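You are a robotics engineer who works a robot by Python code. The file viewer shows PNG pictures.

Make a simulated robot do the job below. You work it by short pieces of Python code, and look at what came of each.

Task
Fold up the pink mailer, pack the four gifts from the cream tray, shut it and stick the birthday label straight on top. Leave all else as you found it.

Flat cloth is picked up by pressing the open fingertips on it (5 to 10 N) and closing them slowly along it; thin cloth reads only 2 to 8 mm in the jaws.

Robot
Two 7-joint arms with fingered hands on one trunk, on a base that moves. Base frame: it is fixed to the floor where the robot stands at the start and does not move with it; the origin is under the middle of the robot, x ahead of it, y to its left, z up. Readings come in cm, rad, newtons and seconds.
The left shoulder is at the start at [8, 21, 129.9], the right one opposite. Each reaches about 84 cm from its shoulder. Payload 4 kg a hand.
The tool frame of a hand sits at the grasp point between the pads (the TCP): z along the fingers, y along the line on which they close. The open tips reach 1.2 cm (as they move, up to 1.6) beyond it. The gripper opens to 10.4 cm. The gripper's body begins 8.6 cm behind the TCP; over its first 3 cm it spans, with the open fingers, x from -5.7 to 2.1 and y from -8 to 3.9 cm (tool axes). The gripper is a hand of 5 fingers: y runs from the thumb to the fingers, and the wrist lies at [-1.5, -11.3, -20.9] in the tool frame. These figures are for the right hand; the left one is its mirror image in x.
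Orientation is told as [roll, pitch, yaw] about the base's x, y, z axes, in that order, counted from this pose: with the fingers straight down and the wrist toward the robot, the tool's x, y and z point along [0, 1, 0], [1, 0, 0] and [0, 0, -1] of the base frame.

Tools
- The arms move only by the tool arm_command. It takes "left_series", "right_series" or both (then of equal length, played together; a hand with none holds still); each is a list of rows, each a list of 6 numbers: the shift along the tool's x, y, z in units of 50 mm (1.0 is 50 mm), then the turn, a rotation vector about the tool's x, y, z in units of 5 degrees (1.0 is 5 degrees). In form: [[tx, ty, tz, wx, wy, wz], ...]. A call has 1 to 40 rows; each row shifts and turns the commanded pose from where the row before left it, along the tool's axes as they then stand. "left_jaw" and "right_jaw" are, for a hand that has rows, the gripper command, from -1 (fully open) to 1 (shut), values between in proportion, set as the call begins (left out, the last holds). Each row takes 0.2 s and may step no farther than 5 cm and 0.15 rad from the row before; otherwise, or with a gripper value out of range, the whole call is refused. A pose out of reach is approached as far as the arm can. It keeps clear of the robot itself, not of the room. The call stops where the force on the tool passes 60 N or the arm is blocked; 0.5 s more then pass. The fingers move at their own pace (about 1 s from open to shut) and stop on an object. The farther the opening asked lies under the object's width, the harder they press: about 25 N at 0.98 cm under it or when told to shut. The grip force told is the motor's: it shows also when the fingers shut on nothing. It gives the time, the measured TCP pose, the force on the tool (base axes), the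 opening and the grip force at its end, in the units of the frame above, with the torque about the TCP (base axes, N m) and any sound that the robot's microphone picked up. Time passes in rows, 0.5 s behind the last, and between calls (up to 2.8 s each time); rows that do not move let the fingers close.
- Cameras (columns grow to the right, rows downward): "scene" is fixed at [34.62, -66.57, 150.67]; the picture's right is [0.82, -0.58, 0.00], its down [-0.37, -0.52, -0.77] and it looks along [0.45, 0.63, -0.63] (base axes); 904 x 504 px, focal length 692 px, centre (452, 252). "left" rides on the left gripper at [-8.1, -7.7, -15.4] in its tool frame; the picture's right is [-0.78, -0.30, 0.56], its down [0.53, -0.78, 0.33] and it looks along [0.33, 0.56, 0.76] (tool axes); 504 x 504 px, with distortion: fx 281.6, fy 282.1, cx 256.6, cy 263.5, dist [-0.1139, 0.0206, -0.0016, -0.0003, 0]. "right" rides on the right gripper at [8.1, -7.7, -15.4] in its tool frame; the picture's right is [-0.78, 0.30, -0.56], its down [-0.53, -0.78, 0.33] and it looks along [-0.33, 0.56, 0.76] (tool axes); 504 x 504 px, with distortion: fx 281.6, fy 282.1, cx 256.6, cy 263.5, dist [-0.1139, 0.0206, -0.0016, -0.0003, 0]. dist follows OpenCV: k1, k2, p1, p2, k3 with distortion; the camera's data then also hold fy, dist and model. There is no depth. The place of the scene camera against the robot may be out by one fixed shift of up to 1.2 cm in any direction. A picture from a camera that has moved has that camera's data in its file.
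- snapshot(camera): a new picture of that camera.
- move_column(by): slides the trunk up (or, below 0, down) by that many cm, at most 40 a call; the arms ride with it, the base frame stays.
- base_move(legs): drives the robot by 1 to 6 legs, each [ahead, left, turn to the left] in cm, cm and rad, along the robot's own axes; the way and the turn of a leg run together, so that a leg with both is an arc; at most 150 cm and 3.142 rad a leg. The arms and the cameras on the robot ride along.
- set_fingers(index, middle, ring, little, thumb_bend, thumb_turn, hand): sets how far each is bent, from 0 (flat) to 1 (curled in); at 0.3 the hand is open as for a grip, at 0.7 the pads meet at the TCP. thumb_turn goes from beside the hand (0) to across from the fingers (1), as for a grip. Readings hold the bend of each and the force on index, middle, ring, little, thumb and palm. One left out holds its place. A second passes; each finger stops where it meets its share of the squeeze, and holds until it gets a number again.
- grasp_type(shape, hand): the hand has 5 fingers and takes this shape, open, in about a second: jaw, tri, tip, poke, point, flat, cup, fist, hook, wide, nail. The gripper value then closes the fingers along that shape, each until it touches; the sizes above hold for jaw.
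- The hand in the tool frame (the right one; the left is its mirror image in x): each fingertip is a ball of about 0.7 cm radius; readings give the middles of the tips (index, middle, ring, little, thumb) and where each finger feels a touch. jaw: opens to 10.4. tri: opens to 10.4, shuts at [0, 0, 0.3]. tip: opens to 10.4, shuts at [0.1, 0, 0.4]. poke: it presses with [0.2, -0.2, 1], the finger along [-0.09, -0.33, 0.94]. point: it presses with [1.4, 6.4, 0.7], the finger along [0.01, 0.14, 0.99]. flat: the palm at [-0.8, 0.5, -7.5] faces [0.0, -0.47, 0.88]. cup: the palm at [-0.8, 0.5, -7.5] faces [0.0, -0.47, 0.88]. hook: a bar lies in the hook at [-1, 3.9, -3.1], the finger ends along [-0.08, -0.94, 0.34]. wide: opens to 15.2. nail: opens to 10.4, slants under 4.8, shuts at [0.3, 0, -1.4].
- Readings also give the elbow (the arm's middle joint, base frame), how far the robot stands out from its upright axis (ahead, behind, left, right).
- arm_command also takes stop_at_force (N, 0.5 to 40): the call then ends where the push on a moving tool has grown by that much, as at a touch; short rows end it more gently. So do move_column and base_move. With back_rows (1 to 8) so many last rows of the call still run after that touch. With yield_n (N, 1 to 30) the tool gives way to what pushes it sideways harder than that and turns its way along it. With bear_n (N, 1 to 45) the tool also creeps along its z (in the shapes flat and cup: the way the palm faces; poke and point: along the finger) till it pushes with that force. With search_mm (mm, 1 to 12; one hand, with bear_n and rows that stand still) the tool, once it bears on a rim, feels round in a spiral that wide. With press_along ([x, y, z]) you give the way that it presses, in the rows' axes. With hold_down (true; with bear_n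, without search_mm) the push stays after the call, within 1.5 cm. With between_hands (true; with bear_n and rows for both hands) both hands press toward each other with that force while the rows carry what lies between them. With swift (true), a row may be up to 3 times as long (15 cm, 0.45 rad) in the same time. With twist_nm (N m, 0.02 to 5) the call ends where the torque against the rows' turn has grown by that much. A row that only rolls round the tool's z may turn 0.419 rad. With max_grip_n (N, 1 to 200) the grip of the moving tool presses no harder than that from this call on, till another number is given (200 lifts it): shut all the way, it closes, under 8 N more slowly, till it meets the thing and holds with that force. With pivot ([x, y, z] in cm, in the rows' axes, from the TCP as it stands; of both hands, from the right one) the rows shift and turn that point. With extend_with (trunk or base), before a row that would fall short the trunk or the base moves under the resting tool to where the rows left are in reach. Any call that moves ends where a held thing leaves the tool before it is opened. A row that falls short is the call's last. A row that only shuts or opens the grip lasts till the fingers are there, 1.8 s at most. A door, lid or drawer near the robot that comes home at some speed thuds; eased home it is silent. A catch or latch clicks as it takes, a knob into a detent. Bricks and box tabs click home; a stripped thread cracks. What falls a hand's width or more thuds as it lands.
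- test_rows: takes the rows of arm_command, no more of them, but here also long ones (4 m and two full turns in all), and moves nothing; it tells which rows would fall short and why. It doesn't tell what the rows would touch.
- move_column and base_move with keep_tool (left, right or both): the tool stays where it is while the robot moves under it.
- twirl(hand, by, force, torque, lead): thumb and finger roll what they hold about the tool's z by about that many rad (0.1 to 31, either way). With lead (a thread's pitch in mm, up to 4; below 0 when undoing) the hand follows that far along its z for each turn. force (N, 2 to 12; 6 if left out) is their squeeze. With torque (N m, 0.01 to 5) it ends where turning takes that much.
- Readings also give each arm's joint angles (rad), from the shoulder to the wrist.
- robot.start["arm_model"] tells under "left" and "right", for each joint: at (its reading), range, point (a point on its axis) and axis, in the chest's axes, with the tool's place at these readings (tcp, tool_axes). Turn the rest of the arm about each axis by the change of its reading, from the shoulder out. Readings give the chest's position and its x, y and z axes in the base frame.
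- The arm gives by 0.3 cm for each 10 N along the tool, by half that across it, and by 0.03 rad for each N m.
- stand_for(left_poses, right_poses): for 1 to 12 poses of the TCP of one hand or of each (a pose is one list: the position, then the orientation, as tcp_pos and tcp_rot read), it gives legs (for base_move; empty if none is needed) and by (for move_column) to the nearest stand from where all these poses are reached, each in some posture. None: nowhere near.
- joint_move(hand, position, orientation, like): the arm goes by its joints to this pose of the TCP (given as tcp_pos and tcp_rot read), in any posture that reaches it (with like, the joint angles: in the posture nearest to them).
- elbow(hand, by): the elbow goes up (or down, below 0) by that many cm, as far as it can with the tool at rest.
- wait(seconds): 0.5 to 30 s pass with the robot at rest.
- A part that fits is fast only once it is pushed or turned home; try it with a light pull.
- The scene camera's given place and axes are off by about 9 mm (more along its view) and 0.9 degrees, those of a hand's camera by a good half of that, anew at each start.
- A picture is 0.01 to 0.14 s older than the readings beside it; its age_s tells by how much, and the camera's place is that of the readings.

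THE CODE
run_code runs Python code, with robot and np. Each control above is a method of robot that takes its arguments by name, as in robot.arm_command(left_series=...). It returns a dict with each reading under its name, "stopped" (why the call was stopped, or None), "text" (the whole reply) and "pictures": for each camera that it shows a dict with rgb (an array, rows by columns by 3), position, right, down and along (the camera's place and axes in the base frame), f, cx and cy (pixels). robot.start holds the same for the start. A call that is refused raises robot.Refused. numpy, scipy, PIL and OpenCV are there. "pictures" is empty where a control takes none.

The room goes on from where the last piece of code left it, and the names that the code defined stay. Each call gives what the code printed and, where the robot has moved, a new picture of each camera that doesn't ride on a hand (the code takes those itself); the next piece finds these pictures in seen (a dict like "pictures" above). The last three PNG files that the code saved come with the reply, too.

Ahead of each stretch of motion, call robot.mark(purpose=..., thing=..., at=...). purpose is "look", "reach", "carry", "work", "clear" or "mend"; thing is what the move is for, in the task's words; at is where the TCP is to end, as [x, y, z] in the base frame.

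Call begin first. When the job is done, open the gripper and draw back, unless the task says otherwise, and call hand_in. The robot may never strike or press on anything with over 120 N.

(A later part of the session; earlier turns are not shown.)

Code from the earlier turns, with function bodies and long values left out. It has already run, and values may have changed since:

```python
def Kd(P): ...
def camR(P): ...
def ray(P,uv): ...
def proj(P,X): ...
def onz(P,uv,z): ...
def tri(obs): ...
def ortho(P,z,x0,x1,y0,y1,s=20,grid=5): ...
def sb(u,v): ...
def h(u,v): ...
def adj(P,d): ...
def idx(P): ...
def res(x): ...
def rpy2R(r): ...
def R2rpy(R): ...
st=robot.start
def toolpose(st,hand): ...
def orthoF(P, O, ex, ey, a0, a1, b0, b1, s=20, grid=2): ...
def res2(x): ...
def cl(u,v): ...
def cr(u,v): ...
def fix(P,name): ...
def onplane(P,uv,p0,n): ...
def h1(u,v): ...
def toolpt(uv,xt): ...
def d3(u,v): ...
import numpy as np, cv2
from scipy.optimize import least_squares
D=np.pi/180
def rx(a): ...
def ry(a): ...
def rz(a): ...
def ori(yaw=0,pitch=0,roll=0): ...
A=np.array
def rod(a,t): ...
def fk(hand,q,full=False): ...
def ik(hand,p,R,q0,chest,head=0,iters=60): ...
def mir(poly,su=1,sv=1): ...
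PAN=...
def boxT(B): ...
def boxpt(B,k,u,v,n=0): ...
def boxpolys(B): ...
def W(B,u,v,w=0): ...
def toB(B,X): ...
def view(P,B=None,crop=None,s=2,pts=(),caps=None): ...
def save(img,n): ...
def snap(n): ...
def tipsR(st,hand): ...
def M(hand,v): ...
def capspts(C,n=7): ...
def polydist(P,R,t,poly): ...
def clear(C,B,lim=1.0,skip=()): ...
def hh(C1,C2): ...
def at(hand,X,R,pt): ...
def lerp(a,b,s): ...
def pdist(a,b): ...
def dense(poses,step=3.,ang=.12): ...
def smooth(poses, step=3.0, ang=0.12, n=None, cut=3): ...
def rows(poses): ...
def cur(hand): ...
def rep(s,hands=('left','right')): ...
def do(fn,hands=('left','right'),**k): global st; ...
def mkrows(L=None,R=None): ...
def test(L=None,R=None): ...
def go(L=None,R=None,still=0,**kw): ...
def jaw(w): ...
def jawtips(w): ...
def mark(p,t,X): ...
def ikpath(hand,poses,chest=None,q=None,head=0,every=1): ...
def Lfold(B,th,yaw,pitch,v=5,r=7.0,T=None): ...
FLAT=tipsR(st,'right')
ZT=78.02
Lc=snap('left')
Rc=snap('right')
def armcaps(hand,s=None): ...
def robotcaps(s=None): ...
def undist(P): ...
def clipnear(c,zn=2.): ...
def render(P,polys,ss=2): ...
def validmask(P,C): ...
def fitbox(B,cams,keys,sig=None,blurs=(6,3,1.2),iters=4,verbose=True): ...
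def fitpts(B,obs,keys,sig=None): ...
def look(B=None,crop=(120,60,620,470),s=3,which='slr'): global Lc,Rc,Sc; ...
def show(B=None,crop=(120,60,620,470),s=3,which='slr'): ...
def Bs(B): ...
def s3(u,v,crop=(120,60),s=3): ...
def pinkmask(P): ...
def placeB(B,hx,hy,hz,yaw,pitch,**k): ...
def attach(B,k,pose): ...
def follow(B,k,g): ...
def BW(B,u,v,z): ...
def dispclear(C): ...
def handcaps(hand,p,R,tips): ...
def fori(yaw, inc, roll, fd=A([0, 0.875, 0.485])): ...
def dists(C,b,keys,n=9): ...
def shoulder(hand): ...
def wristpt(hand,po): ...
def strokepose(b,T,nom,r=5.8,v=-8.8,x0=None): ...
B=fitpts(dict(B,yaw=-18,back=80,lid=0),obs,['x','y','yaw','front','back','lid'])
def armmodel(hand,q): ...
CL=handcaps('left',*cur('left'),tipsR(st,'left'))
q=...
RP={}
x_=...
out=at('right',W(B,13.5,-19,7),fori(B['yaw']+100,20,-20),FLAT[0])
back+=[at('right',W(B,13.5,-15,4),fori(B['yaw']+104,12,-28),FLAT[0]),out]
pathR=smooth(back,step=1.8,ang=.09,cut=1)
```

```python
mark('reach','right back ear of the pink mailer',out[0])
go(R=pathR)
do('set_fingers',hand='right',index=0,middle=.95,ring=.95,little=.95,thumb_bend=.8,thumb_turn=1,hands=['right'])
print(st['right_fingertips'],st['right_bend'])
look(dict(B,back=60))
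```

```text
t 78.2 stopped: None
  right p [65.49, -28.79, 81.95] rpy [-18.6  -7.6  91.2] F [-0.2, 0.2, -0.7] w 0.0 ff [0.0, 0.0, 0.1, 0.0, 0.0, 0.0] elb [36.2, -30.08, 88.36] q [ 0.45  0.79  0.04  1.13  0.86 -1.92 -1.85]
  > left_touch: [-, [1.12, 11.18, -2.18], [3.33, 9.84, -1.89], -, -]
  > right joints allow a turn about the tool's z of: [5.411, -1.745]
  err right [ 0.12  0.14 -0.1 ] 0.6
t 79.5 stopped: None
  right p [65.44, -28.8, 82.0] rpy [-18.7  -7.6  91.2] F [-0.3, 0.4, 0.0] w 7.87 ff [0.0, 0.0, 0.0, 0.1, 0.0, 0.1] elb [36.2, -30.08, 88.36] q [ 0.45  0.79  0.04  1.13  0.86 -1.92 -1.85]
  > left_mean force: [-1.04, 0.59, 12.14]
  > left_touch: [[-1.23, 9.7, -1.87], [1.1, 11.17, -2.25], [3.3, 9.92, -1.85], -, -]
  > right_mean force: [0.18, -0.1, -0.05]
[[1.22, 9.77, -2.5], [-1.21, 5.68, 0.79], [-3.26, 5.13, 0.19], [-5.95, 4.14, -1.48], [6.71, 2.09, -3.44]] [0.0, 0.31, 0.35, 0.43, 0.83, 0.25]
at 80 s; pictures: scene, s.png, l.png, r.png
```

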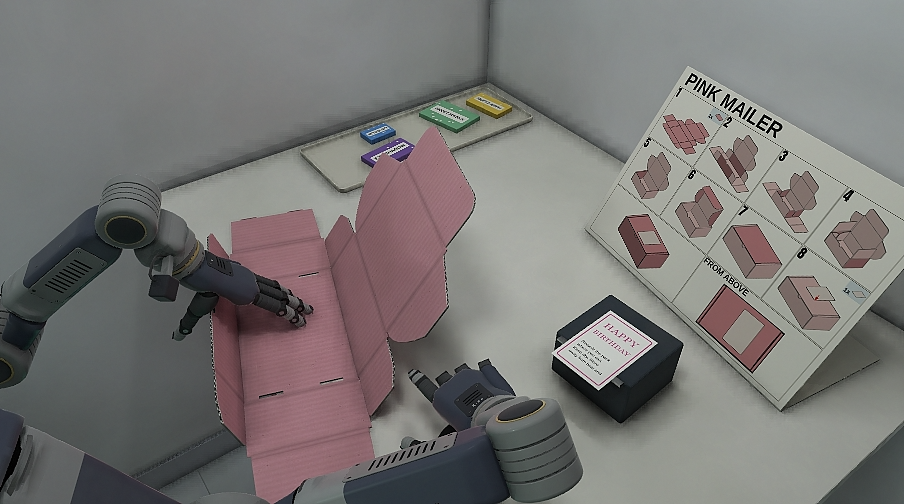

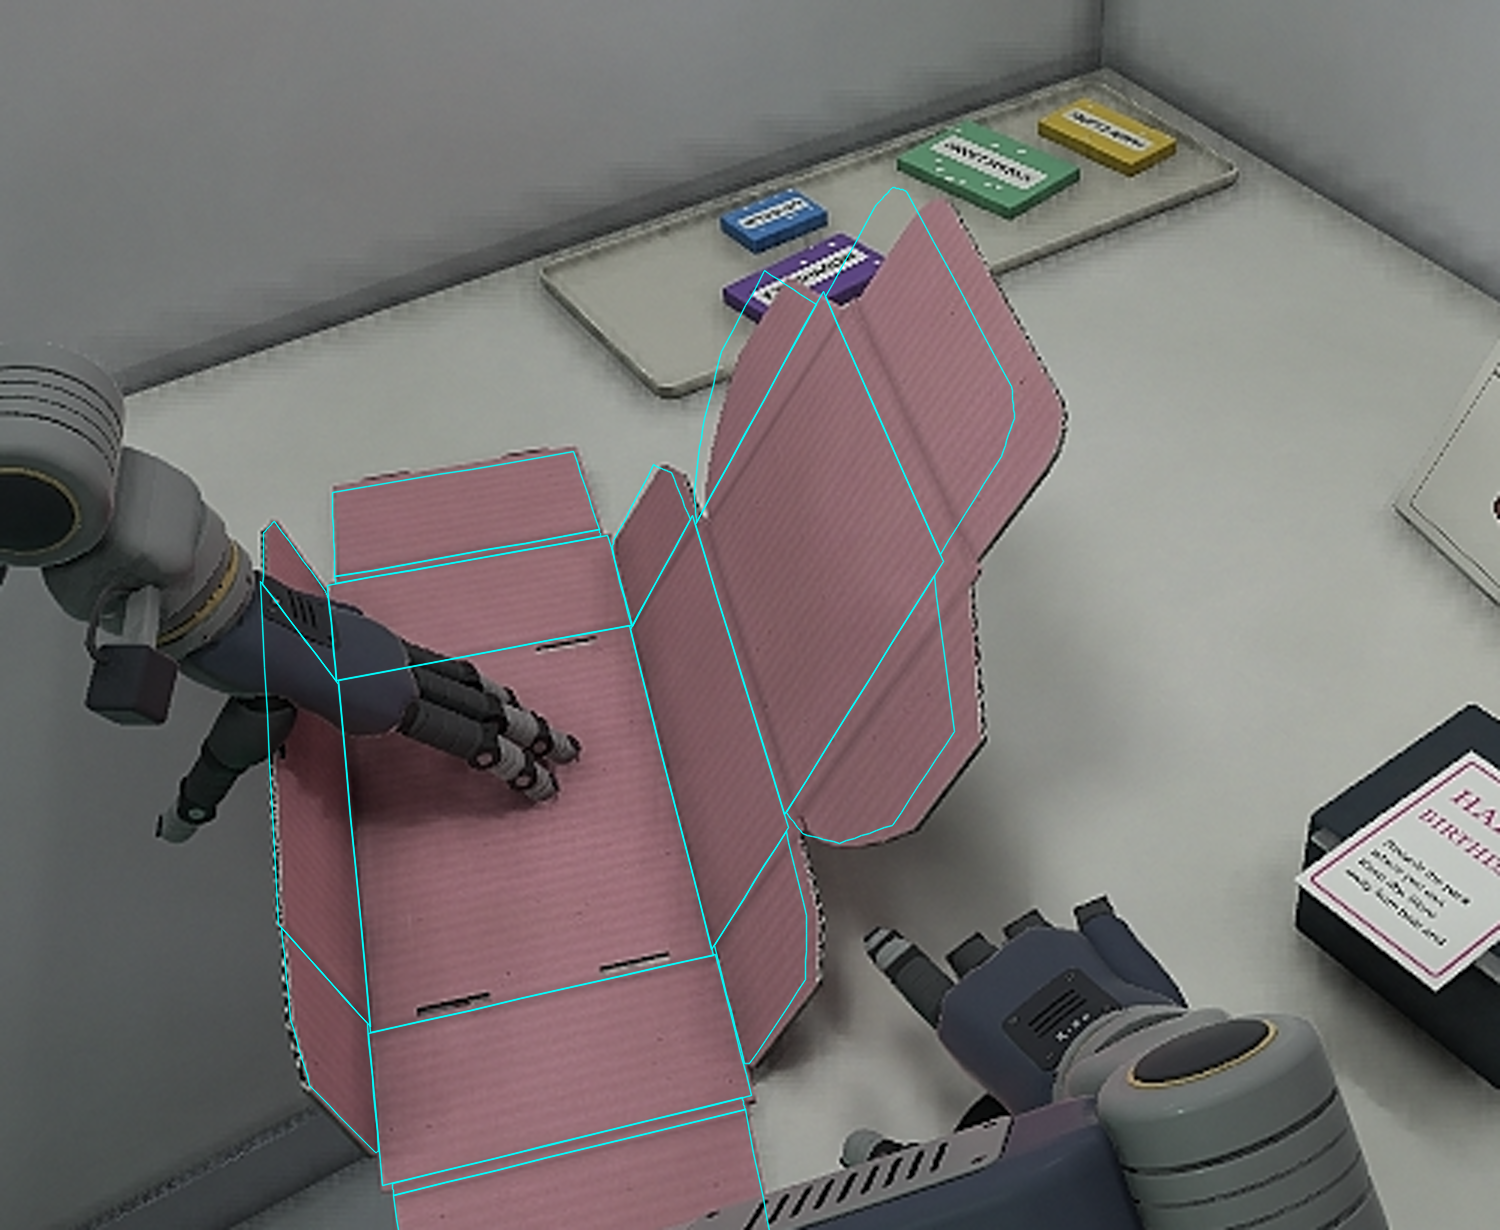

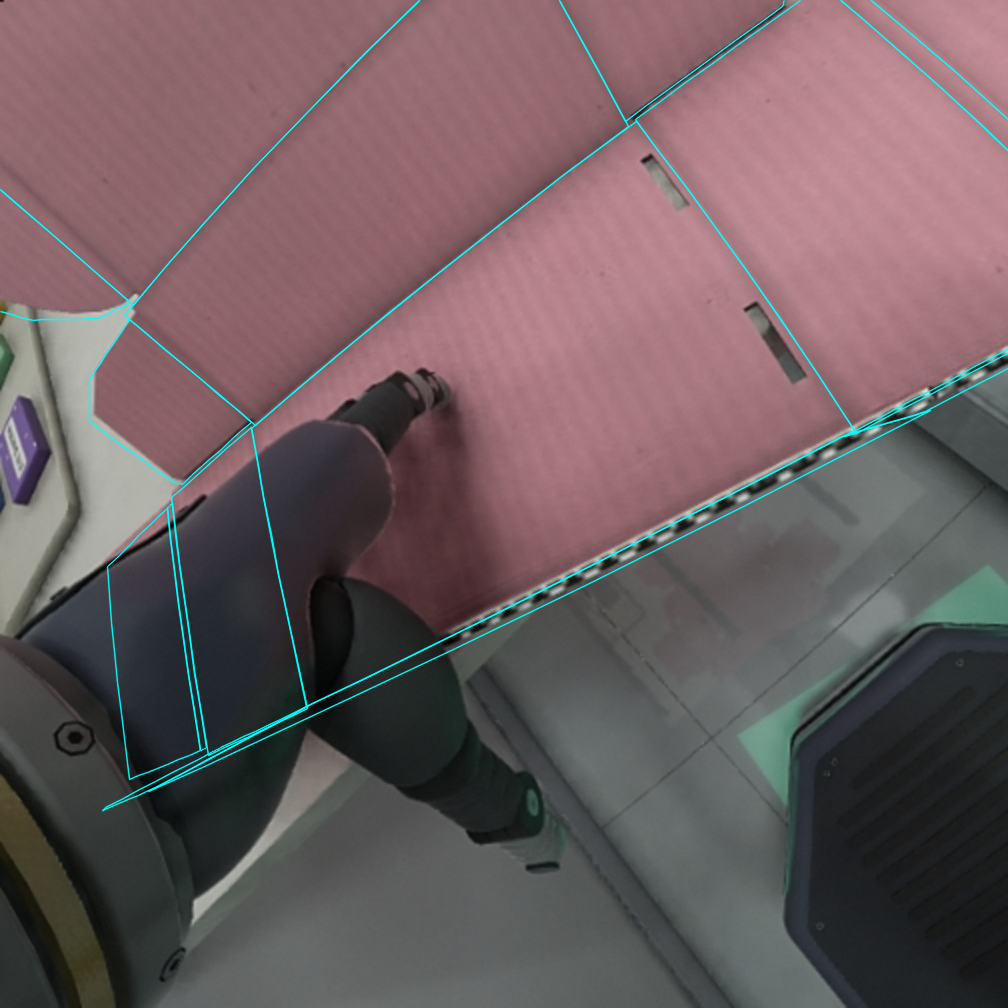

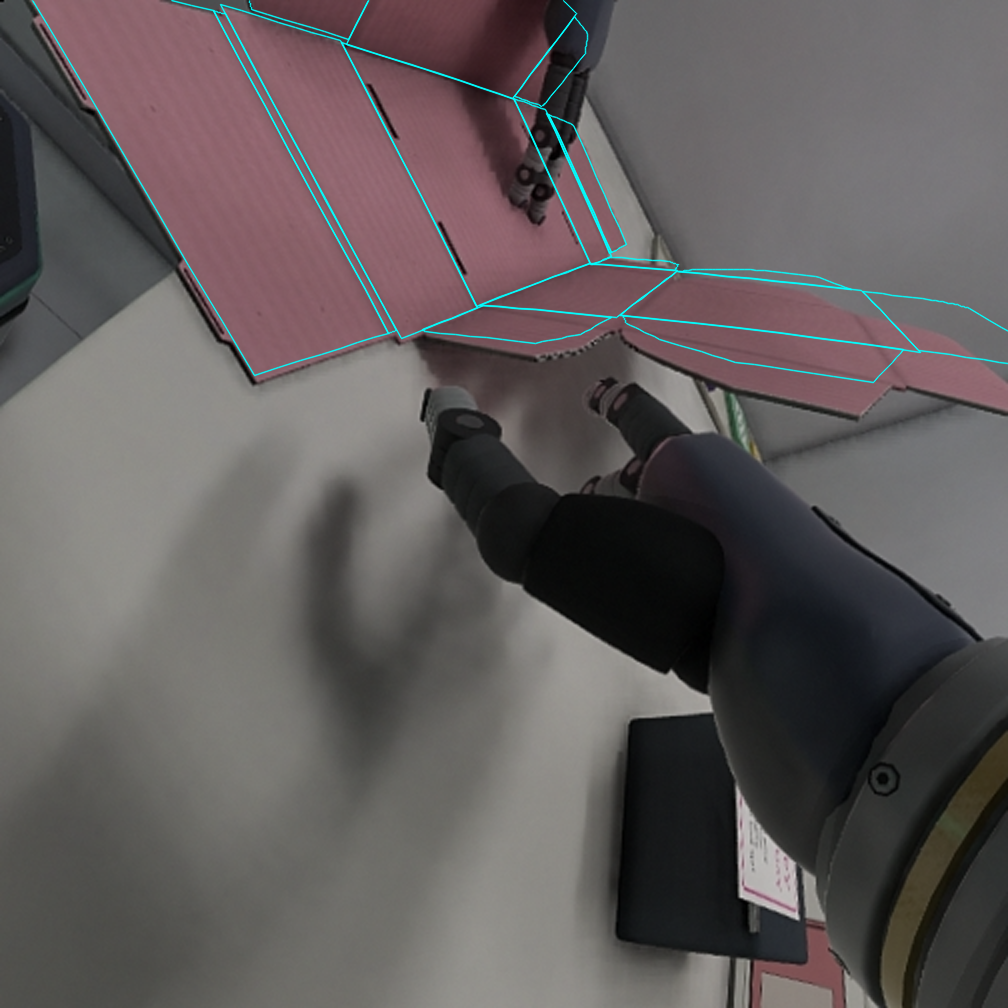

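```python
do('wait',seconds=2.0,hands=['right'])
print(st['right_fingertips'],st['right_bend'])
look(which='')
B=fitbox(dict(B,back=55),[Sc],['x','y','yaw','back','lid'],blurs=(2.5,1.2),iters=3)
PT=tipsR(st,'right')
save(view(Rc,B,caps=handcaps('right',*cur('right'),PT)),'r.png')
save(view(Sc,B,(330,300,600,504),5,caps=handcaps('right',*cur('right'),PT)),'s.png')
```

```text
t 81.5 stopped: None
  right p [65.44, -28.8, 82.0] rpy [-18.7  -7.6  91.2] F [0.1, 0.3, -1.1] w 7.99 ff [0.0, 0.1, 0.0, 0.0, 0.0, 0.0] elb [36.2, -30.08, 88.36] q [ 0.45  0.79  0.04  1.13  0.86 -1.92 -1.85]
  > left_mean force: [-1.32, 0.31, 12.07]
  > left_touch: [-, [1.1, 11.14, -2.21], [3.25, 10.03, -1.88], -, -]
  > right_mean force: [-0.15, -0.16, -0.1]
[[1.22, 9.77, -2.5], [-0.82, -1.87, -2.54], [-2.41, -2.18, -3.04], [-3.78, -1.85, -3.34], [5.89, 1.45, -2.31]] [0.0, 0.85, 0.85, 0.84, 0.89, 0.51]
fit {'x': (56.96, 0.04), 'y': (2.75, 0.06), 'yaw': (-19.31, 0.11), 'back': (57.56, 0.4), 'lid': (-1.63, 0.53)} res 73.9
at 82 s; pictures: scene, r.png, s.png
```

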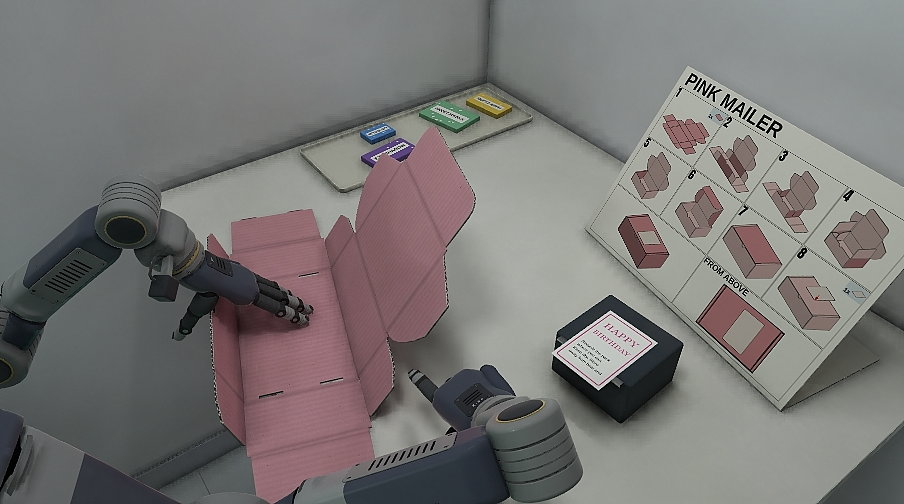

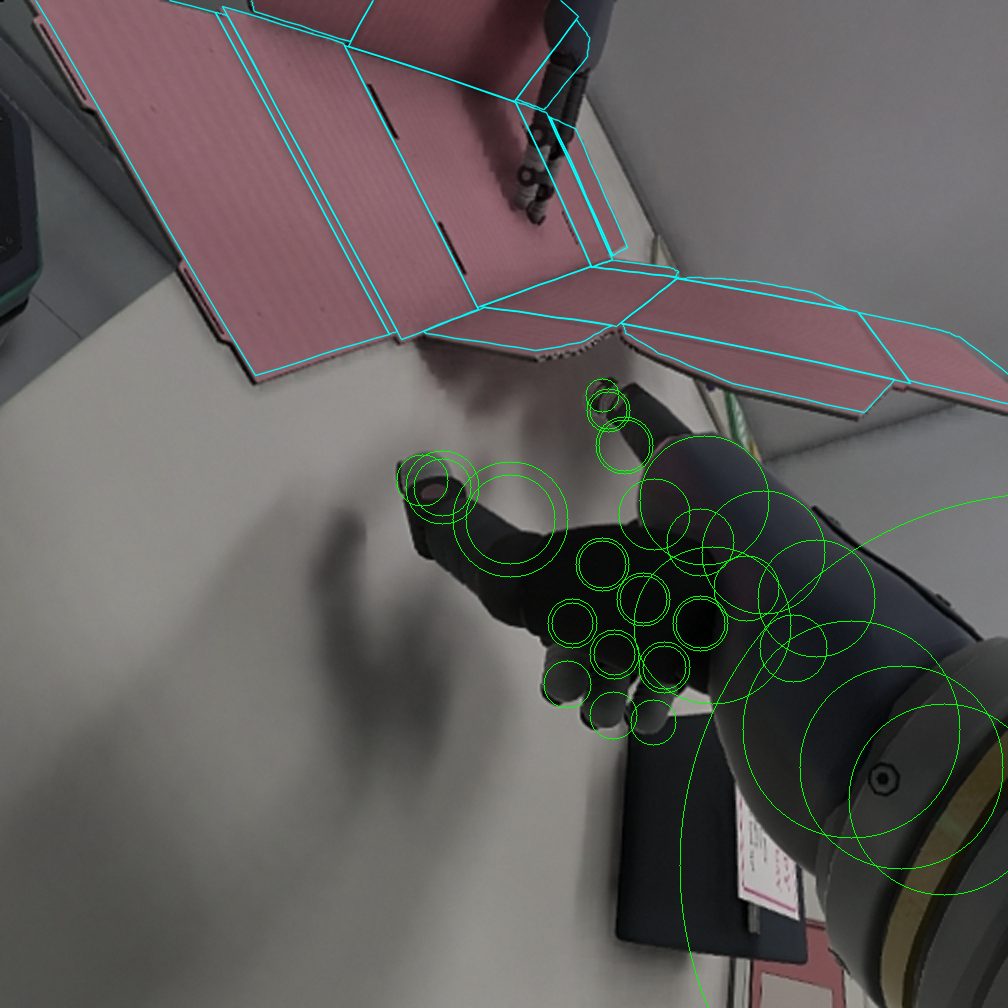

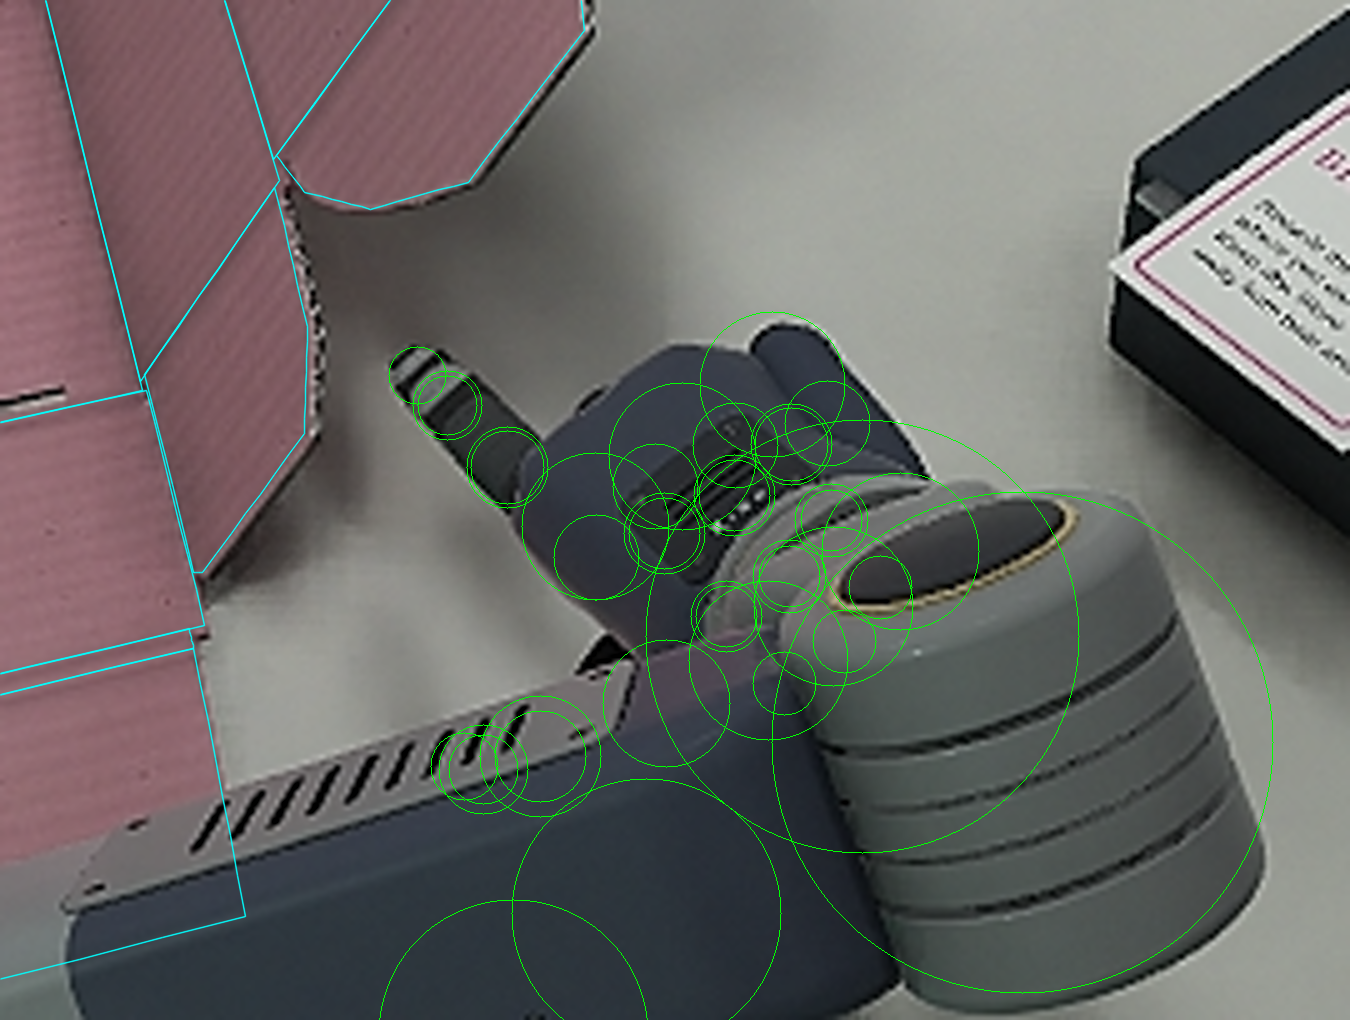

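```python
do('wait',seconds=3.0,hands=['right'])
print(st['right_fingertips'],st['right_bend']); PT=tipsR(st,'right')
def foriH(hand,yaw,inc,roll):
    return fori(yaw,inc,roll)
def touchpose(hand,b,panel,u,v,T,nom,tip=0,side=-1,x0=None,sig=(10,10,15),margin=.3,skip=(),other=None,off=.8,reach=57.5):
    # fingertip on a panel's face; orientation near nom=(yaw rel. to box, inclination, roll) and clear of the rest
    def mk(x): return at(hand,boxpt(b,panel,u,v,side*(off+x[3])),fori(b['yaw']+x[0],x[1],x[2]),T[tip])
    keys=[k for k in PAN if k not in skip]; Tb=boxT(b); OP=capspts(other,5) if other else None
    def f(x):
        po=mk(x); C=handcaps(hand,*po,T); P,rr,nm=capspts(C,7); res=[(A(x[:3])-nom)/sig,[x[3]*4]]
        for k in keys:
            d=polydist(P,*Tb[k],PAN[k][3])-rr-.1; res.append(np.minimum(d-(-.02 if k==panel else margin),0)*6)
        res.append(np.minimum(np.hypot(np.maximum(P[:,2]-ZT,0),np.maximum(50.1-P[:,0],0))-rr-.4,0)*8)
        dw=np.linalg.norm(wristpt(hand,po)-shoulder(hand))
        res.append([min(dispclear(C)[0]-2,0)*3,max(dw-reach,0)*2,min(dw-23,0)*2,min((48.5-P[:,1]-rr).min()-3,0)*2])
        if OP: res.append([min((np.linalg.norm(P[:,None]-OP[0][None],axis=2)-rr[:,None]-OP[1][None]).min()-2,0)*2])
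        return np.concatenate(res)
    s=least_squares(f,x0 if x0 is not None else np.r_[nom,0],diff_step=1e-3,x_scale=[10,10,10,.3],max_nfev=25); return mk(s.x),s.x
CL=handcaps('left',*cur('left'),tipsR(st,'left')); B['lid']=-1
q=A(st['right_joint angles']); x_=None; EB=[]
for ph in(-8,0,20,40,60,80,100,120,135,150,162):
    th=57 if ph<=0 else 57+11*np.cos(ph*D)
    b=dict(B,back=th,eBR=ph); po,x_=touchpose('right',b,'eBR',7.4+3.8,-16.3,PT,A([np.interp(ph,[0,160],[100,68]),np.interp(ph,[0,160],[24,36]),-5]),x0=x_,other=CL)
    C=handcaps('right',*po,PT); EB.append(po); print(ph,np.round(x_,1),clear(C,b,.5),hh(C,CL)); q=ikpath('right',[po],q=q)
```

```text
t 84.5 stopped: None
  right p [65.45, -28.8, 81.99] rpy [-18.7  -7.6  91.2] F [0.5, 1.1, 0.3] w 7.0 ff [0.1, 0.0, 0.0, 0.0, 0.1, 0.0] elb [36.2, -30.08, 88.36] q [ 0.45  0.79  0.04  1.13  0.86 -1.92 -1.85]
  > left_mean force: [-0.9, 0.37, 11.78]
  > left_touch: [[-1.24, 9.83, -1.94], [1.13, 11.17, -2.27], [3.33, 10.21, -1.96], -, -]
  > right_mean force: [0.14, 0.12, -0.05]
[[1.22, 9.77, -2.5], [-0.89, -1.15, -4.9], [-2.55, -1.51, -5.4], [-4.14, -1.6, -5.82], [0.45, 1.32, -0.84]] [0.0, 0.95, 0.95, 0.95, 0.86, 0.97]
-8 [111.6  28.7 -19.4   0.2] [('eBR', 'idx2', -0.08), ('table', 'thumb3', 0.38)] (17.5, 'idx3', 'idx3')
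0 e 0.01 q [ 0.35  0.78 -0.02  1.08  0.73 -1.9  -1.98] elb [ 37. -28.  88.] wr [ 63. -37.  99.]
0 [106.4  28.1  -8.5   0.1] [('eBR', 'idx2', -0.04), ('table', 'thumb3', 0.39)] (17.3, 'idx3', 'idx3')
0 e 0.0 q [ 0.38  0.75 -0.05  1.15  0.74 -1.94 -1.72] elb [ 36. -28.  88.] wr [ 62. -37.  99.]
20 [96.  25.5 -5.   0. ] [('eBR', 'idx3', 0.0)] (16.4, 'idx3', 'idx2')
0 e 0.01 q [ 0.42  0.58 -0.03  1.42  0.79 -1.96 -1.47] elb [ 32. -27.  85.] wr [ 56. -37.  99.]
40 [92. 27. -5. -0.] [('eBR', 'idx3', -0.0)] (15.4, 'idx3', 'idx2')
0 e 0.0 q [ 0.42  0.52 -0.05  1.57  0.78 -1.97 -1.36] elb [ 30. -27.  84.] wr [ 54. -35. 101.]
60 [88.  28.5 -5.   0. ] [('eBR', 'idx3', 0.0)] (14.0, 'idx3', 'idx2')
0 e 0.0 q [ 0.39  0.47 -0.05  1.69  0.75 -1.97 -1.24] elb [ 29. -26.  83.] wr [ 52. -33. 102.]
80 [84. 30. -5.  0.] [('eBR', 'idx3', -0.0)] (12.6, 'idx3', 'idx2')
0 e 0.0 q [ 0.32  0.45 -0.04  1.77  0.69 -1.96 -1.12] elb [ 29. -25.  83.] wr [ 51. -31. 103.]
100 [80.  31.5 -5.   0. ] [('eBR', 'idx3', 0.0)] (11.1, 'idx3', 'idx2')
0 e 0.0 q [ 0.24  0.44 -0.02  1.82  0.62 -1.95 -1.02] elb [ 29. -24.  83.] wr [ 50. -28. 104.]
120 [76. 33. -5.  0.] [('eBR', 'idx3', 0.0)] (9.9, 'idx3', 'idx2')
0 e 0.0 q [ 0.14  0.44  0.01  1.83  0.53 -1.92 -0.92] elb [ 29. -23.  83.] wr [ 51. -26. 104.]
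135 [73.  34.1 -5.   0. ] [('eBR', 'idx3', -0.0)] (9.2, 'idx3', 'idx2')
0 e 0.0 q [ 0.06  0.45  0.03  1.82  0.46 -1.9  -0.86] elb [ 30. -22.  83.] wr [ 51. -24. 104.]
150 [70.  35.2 -5.  -0. ] [('eBR', 'idx3', 0.0)] (8.9, 'idx3', 'idx2')
0 e 0.0 q [-0.    0.46  0.06  1.8   0.4  -1.87 -0.81] elb [ 30. -21.  83.] wr [ 52. -22. 104.]
162 [68. 36. -5.  0.] [('eBR', 'idx3', 0.0)] (8.6, 'cam', 'cam')
0 e 0.0 q [-0.05  0.46  0.08  1.78  0.35 -1.85 -0.78] elb [ 30. -20.  83.] wr [ 52. -22. 104.]
at 85 s; pictures: scene
```

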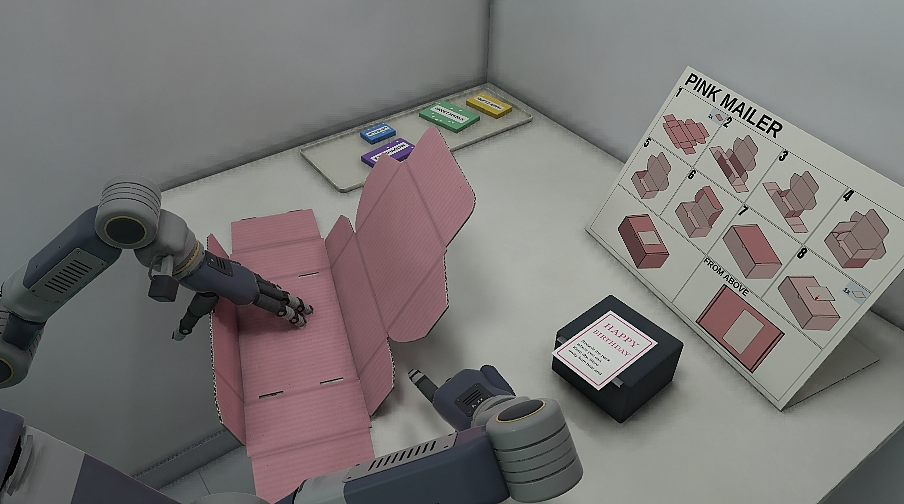

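```python
x_=None; EB={}
for ph in(-8,5,20,40,60,80,100,120,135,150,165):
    th=57 if ph<=0 else 57+11*np.cos(ph*D)*min(1,ph/12)
    b=dict(B,back=th,eBR=ph); po,x_=touchpose('right',b,'eBR',7.4+4.3,-16.3,PT,A([np.interp(ph,[0,160],[102,68]),np.interp(ph,[0,160],[27,36]),-5]),x0=x_,other=CL); EB[ph]=po
p1=smooth([cur('right'),EB[-8]],step=1.5,ang=.08)
for po in p1: print(clear(handcaps('right',*po,PT),B,.6))
pathR=p1+dense([EB[k] for k in(-8,5,20,40,60,80,100,120)],step=1.0,ang=.07)[1:]
mark('work','right back ear of the pink mailer',EB[165][0])
go(R=pathR,still=2)
look(dict(B,back=52,eBR=120))
```

```text
[]
[]
[]
[]
[]
[]
[('table', 'thumb3', 0.39)]
t 91.2 stopped: None
  right p [56.16, -17.47, 83.0] rpy [-4.1  5.1 59.7] F [-0.9, -0.6, 0.5] w 7.49 ff [0.7, 0.0, 0.1, 0.0, 0.1, 0.1] elb [30.31, -23.37, 83.71] q [ 0.18  0.48 -0.05  1.81  0.55 -1.94 -0.9 ]
  > left_mean force: [-0.31, -0.15, 11.73]
  > left_touch: [-, [1.07, 11.2, -2.15], [3.29, 9.96, -2.01], -, -]
  > right_mean force: [-0.37, -0.6, 0.28]
  > right_touch: [[-0.13, 10.78, -3.15], -, -, -, -]
  > right joints allow a turn about the tool's z of: [4.363, -2.793]
  err right [ 0.16 -0.12  0.03] 0.3
at 91 s; pictures: scene, s.png, l.png, r.png
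```

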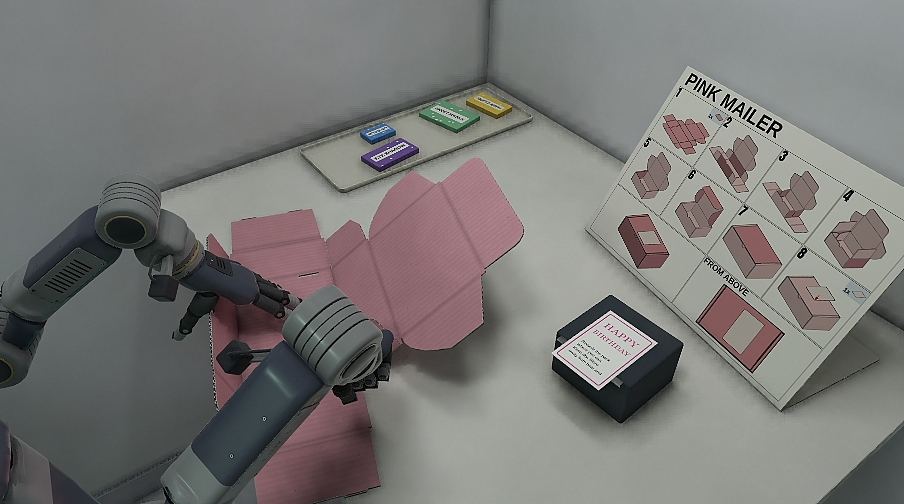

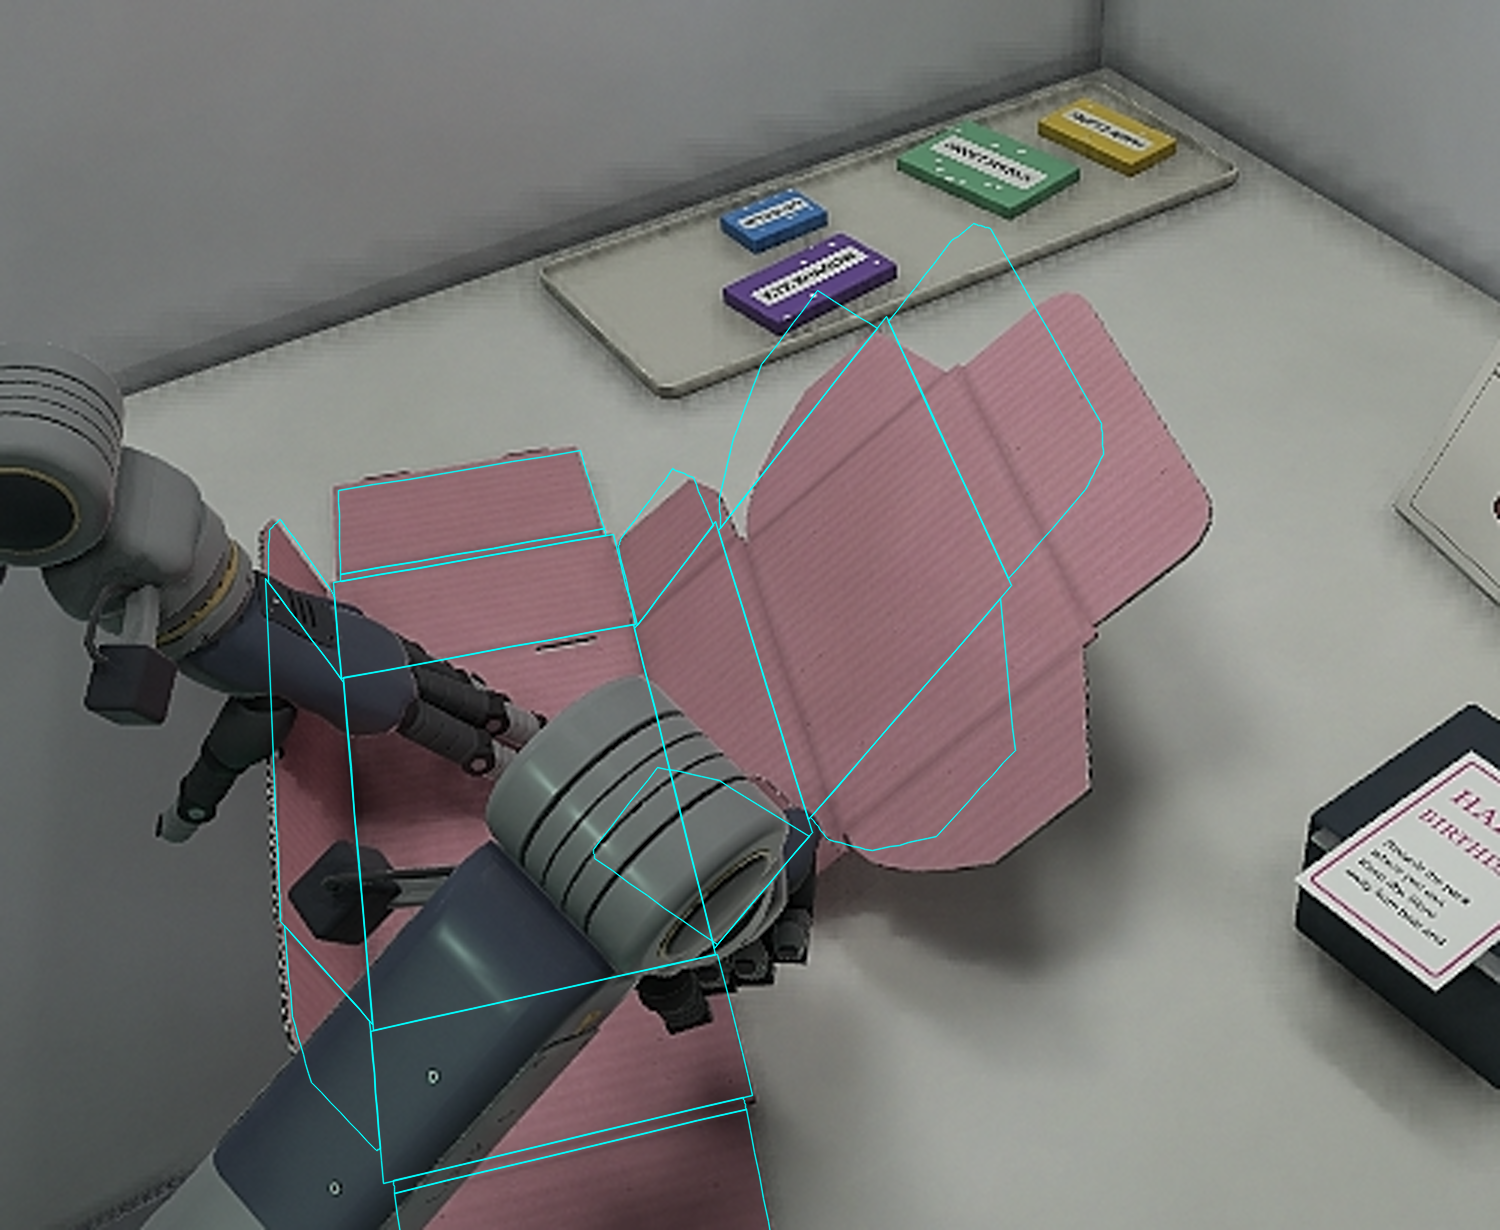

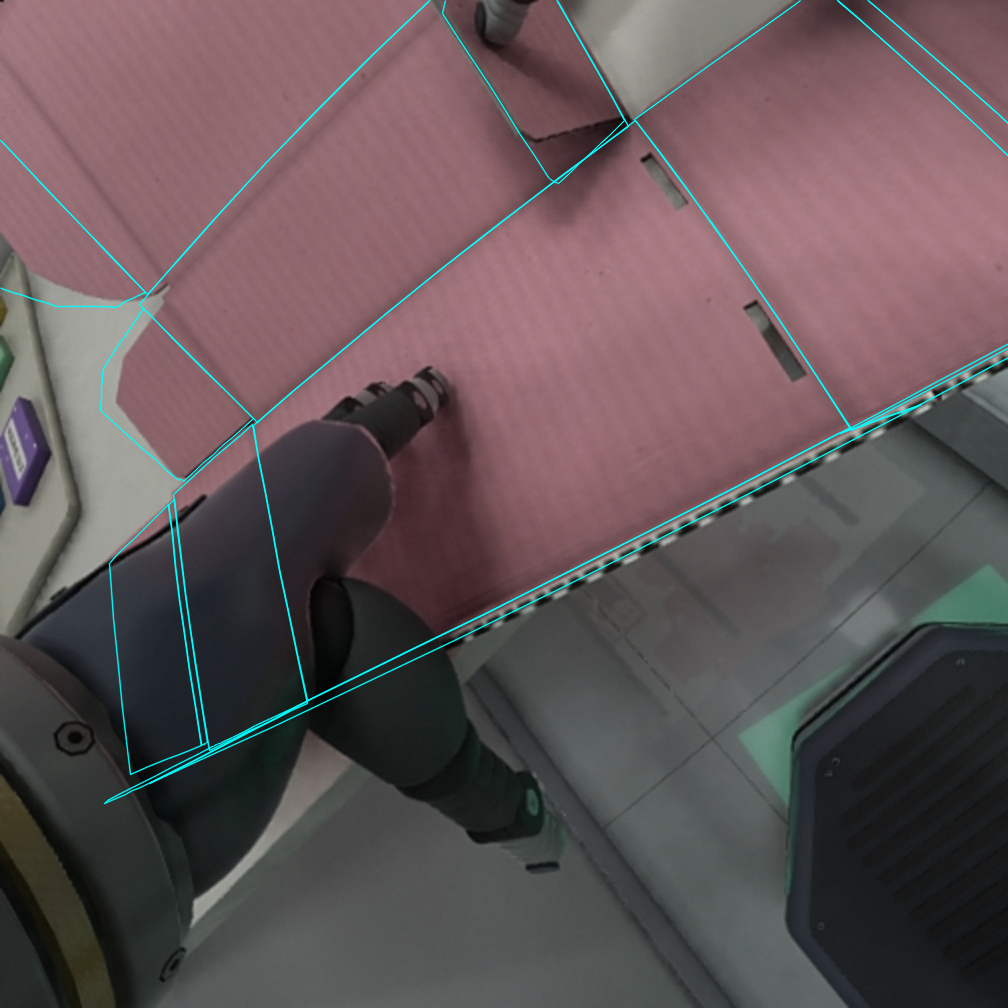

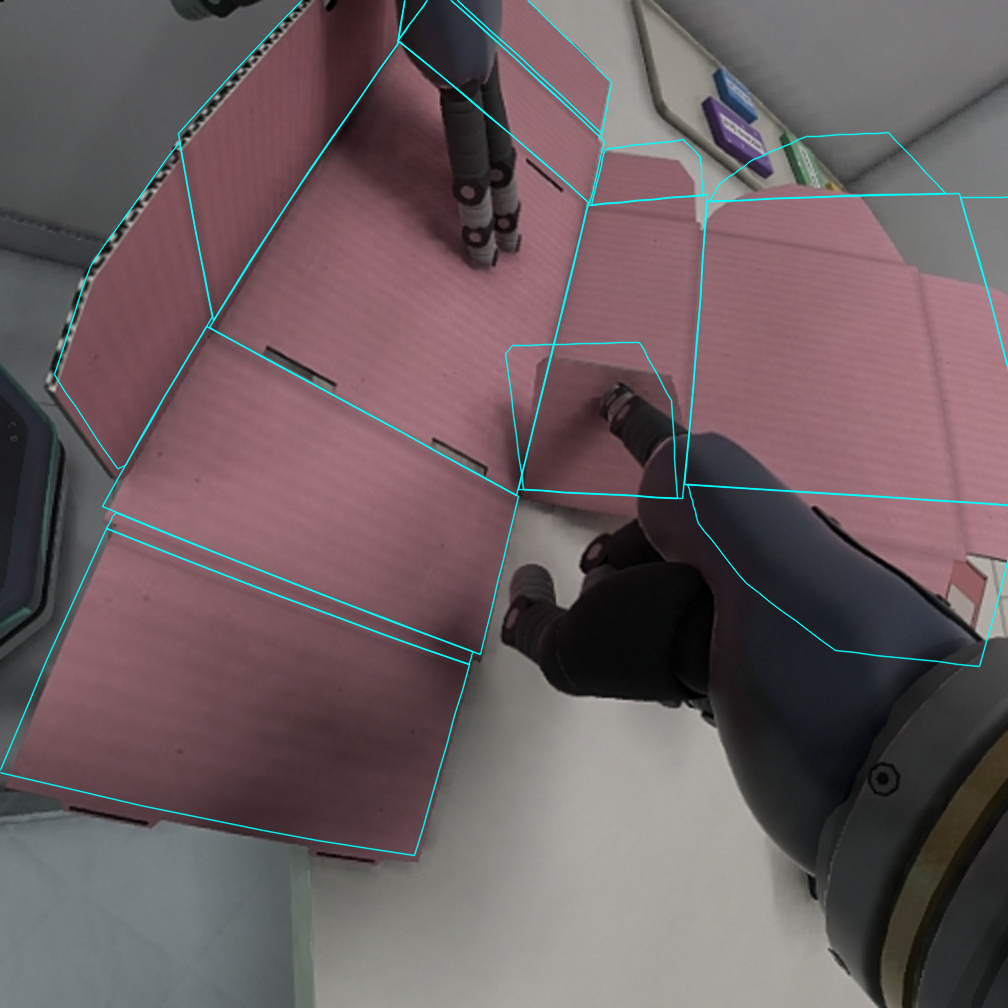

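```python
print(st['right_fingertips'],st['right_bend'])
b=fitpts(dict(B,back=38,eBR=110),[(Sc,('dL',26.5,17.25),s3(886,335)),(Sc,('dR',26.5,-17.25),s3(1090,790)),(Sc,('eBL',13.3,18.1),s3(692,478)),(Lc,('eBL',13.3,18.1),h(117,403)),(Rc,('eBL',13.3,18.1),h(679,159)),(Rc,('eBR',13.3,-18.1,-.12),h(671,376)),(Rc,('eBR',7.8,-18.0,-.12),h(541,361)),(Lc,('eBR',7.8,-18.0,-.12),h(535,138))],['back','lid','eBR'])
pr,Rr=cur('right'); Rb,tb=boxT(b)['eBR']; print((pr+Rr@tipsR(st,'right')[0]-tb)@Rb,(pr+Rr@A([-0.13,10.78,-3.15])-tb)@Rb)
save(view(Rc,b,(200,130,400,330),6,pts=[pr+Rr@tipsR(st,'right')[0],pr+Rr@A([-0.13,10.78,-3.15])]),'r.png')
```

```text
[[0.42, 10.12, -3.01], [-0.89, -1.15, -4.9], [-2.55, -1.51, -5.4], [-4.14, -1.6, -5.82], [0.45, 1.32, -0.84]] [0.0, 0.95, 0.95, 0.95, 0.86, 0.97]
fit {'back': 38.44, 'lid': -1.9, 'eBR': 118.06} res [-1.5  0.2  0.4  0.9  0.1  0.6  0.1 -0.5  1.3 -0.4  1.  -2.  -1.  -3.5 -0.1 -2.1]
[ 11.6  -16.97  -0.75] [ 12.19 -16.96  -0.11]
at 91 s; pictures: r.png
```

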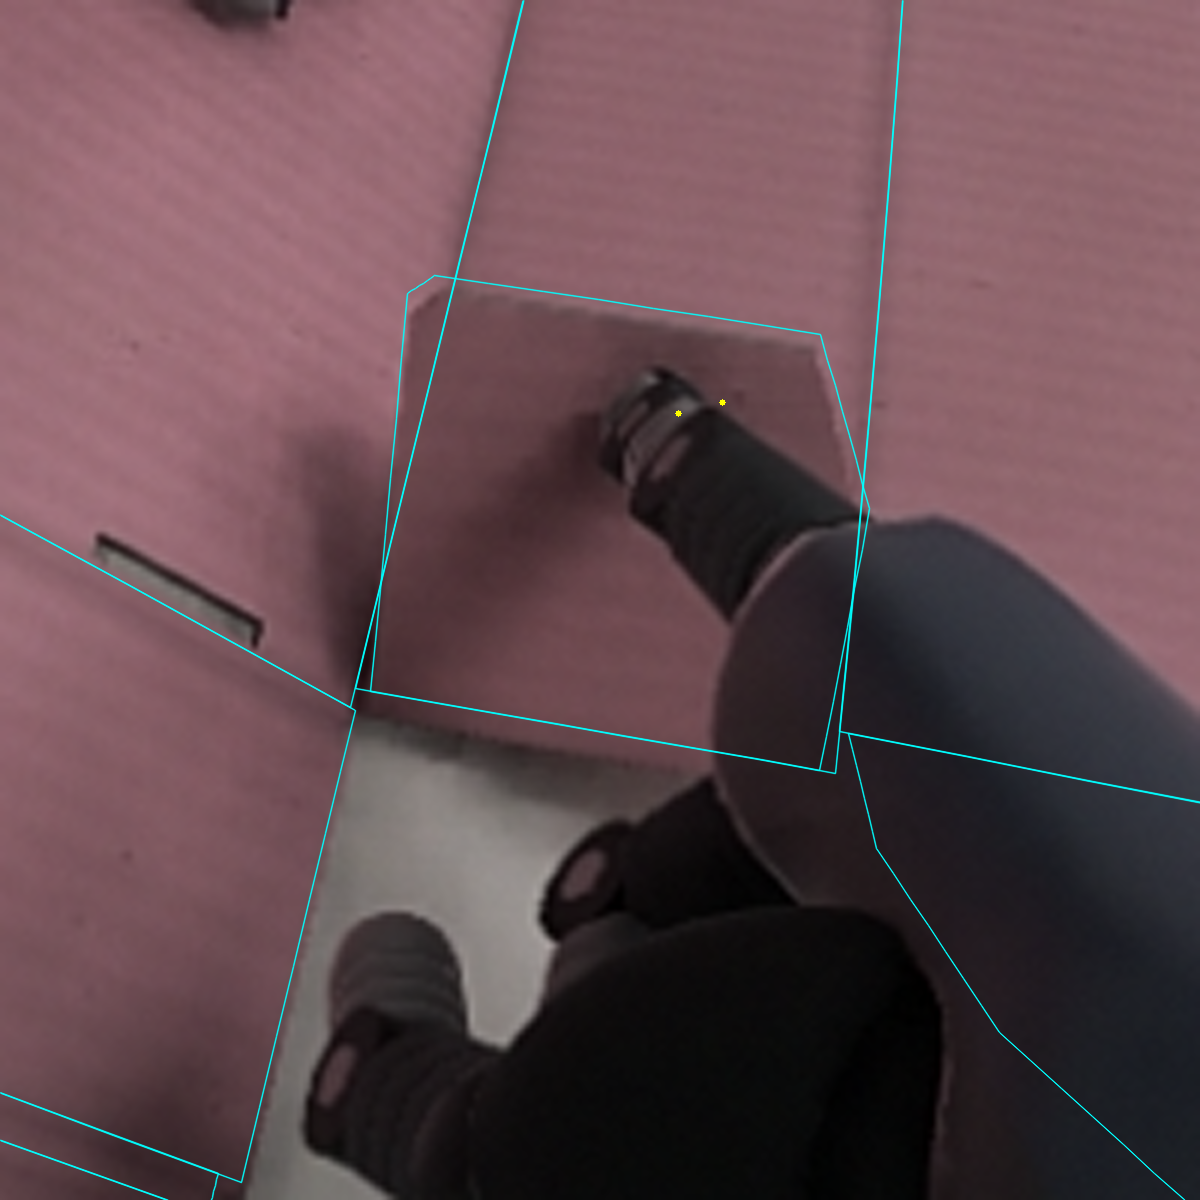

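```python
PT2=tipsR(st,'right'); x_=None; seq=[]
for th,ph,r in[(38,128,3.4),(37,140,2.7),(35,152,2.4),(33,164,2.3)]:
    b=dict(B,back=th,eBR=ph); po,x_=touchpose('right',b,'eBR',7.4+r,-16.9,PT2,A([72,38,-5]),x0=x_,other=CL,off=.75); seq.append(po); C=handcaps('right',*po,PT2); print(np.round(x_,1),clear(C,b,.8),hh(C,CL))
go(R=dense([cur('right')]+seq,step=.6,ang=.05),still=2)
look(dict(B,back=33,eBR=162),which='lr')
```

```text
[72. 38. -5.  0.] [('eBR', 'idx3', -0.02)] (9.6, 'idx3', 'idx2')
[72. 38. -5.  0.] [('eBR', 'idx3', -0.02)] (8.6, 'idx3', 'idx2')
[72. 38. -5.  0.] [('eBR', 'idx3', -0.02)] (8.1, 'idx3', 'idx3')
[72. 38. -5.  0.] [('eBR', 'idx3', -0.02)] (7.9, 'idx3', 'idx3')
t 94.6 stopped: None
  right p [56.95, -14.22, 79.73] rpy [-3.8  8.8 55.2] F [0.2, -0.4, 1.2] w 7.31 ff [0.4, 0.1, 0.0, 0.0, 0.0, 0.1] elb [29.12, -22.22, 83.0] q [ 0.09  0.44 -0.12  1.75  0.42 -1.82 -0.78]
  > left_mean force: [-0.85, -2.42, 12.03]
  > left_touch: [[-1.21, 9.67, -1.77], [0.98, 11.17, -2.07], [3.2, 9.84, -1.9], -, -]
  > right_mean force: [0.45, 1.6, 1.04]
  > right_touch: [[0.87, 10.62, -2.79], -, -, -, -]
  > right joints allow a turn about the tool's z of: [4.014, -2.793]
  err right [-0.22  0.15 -0.3 ] 0.3
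at 95 s; pictures: scene, l.png, r.png
```

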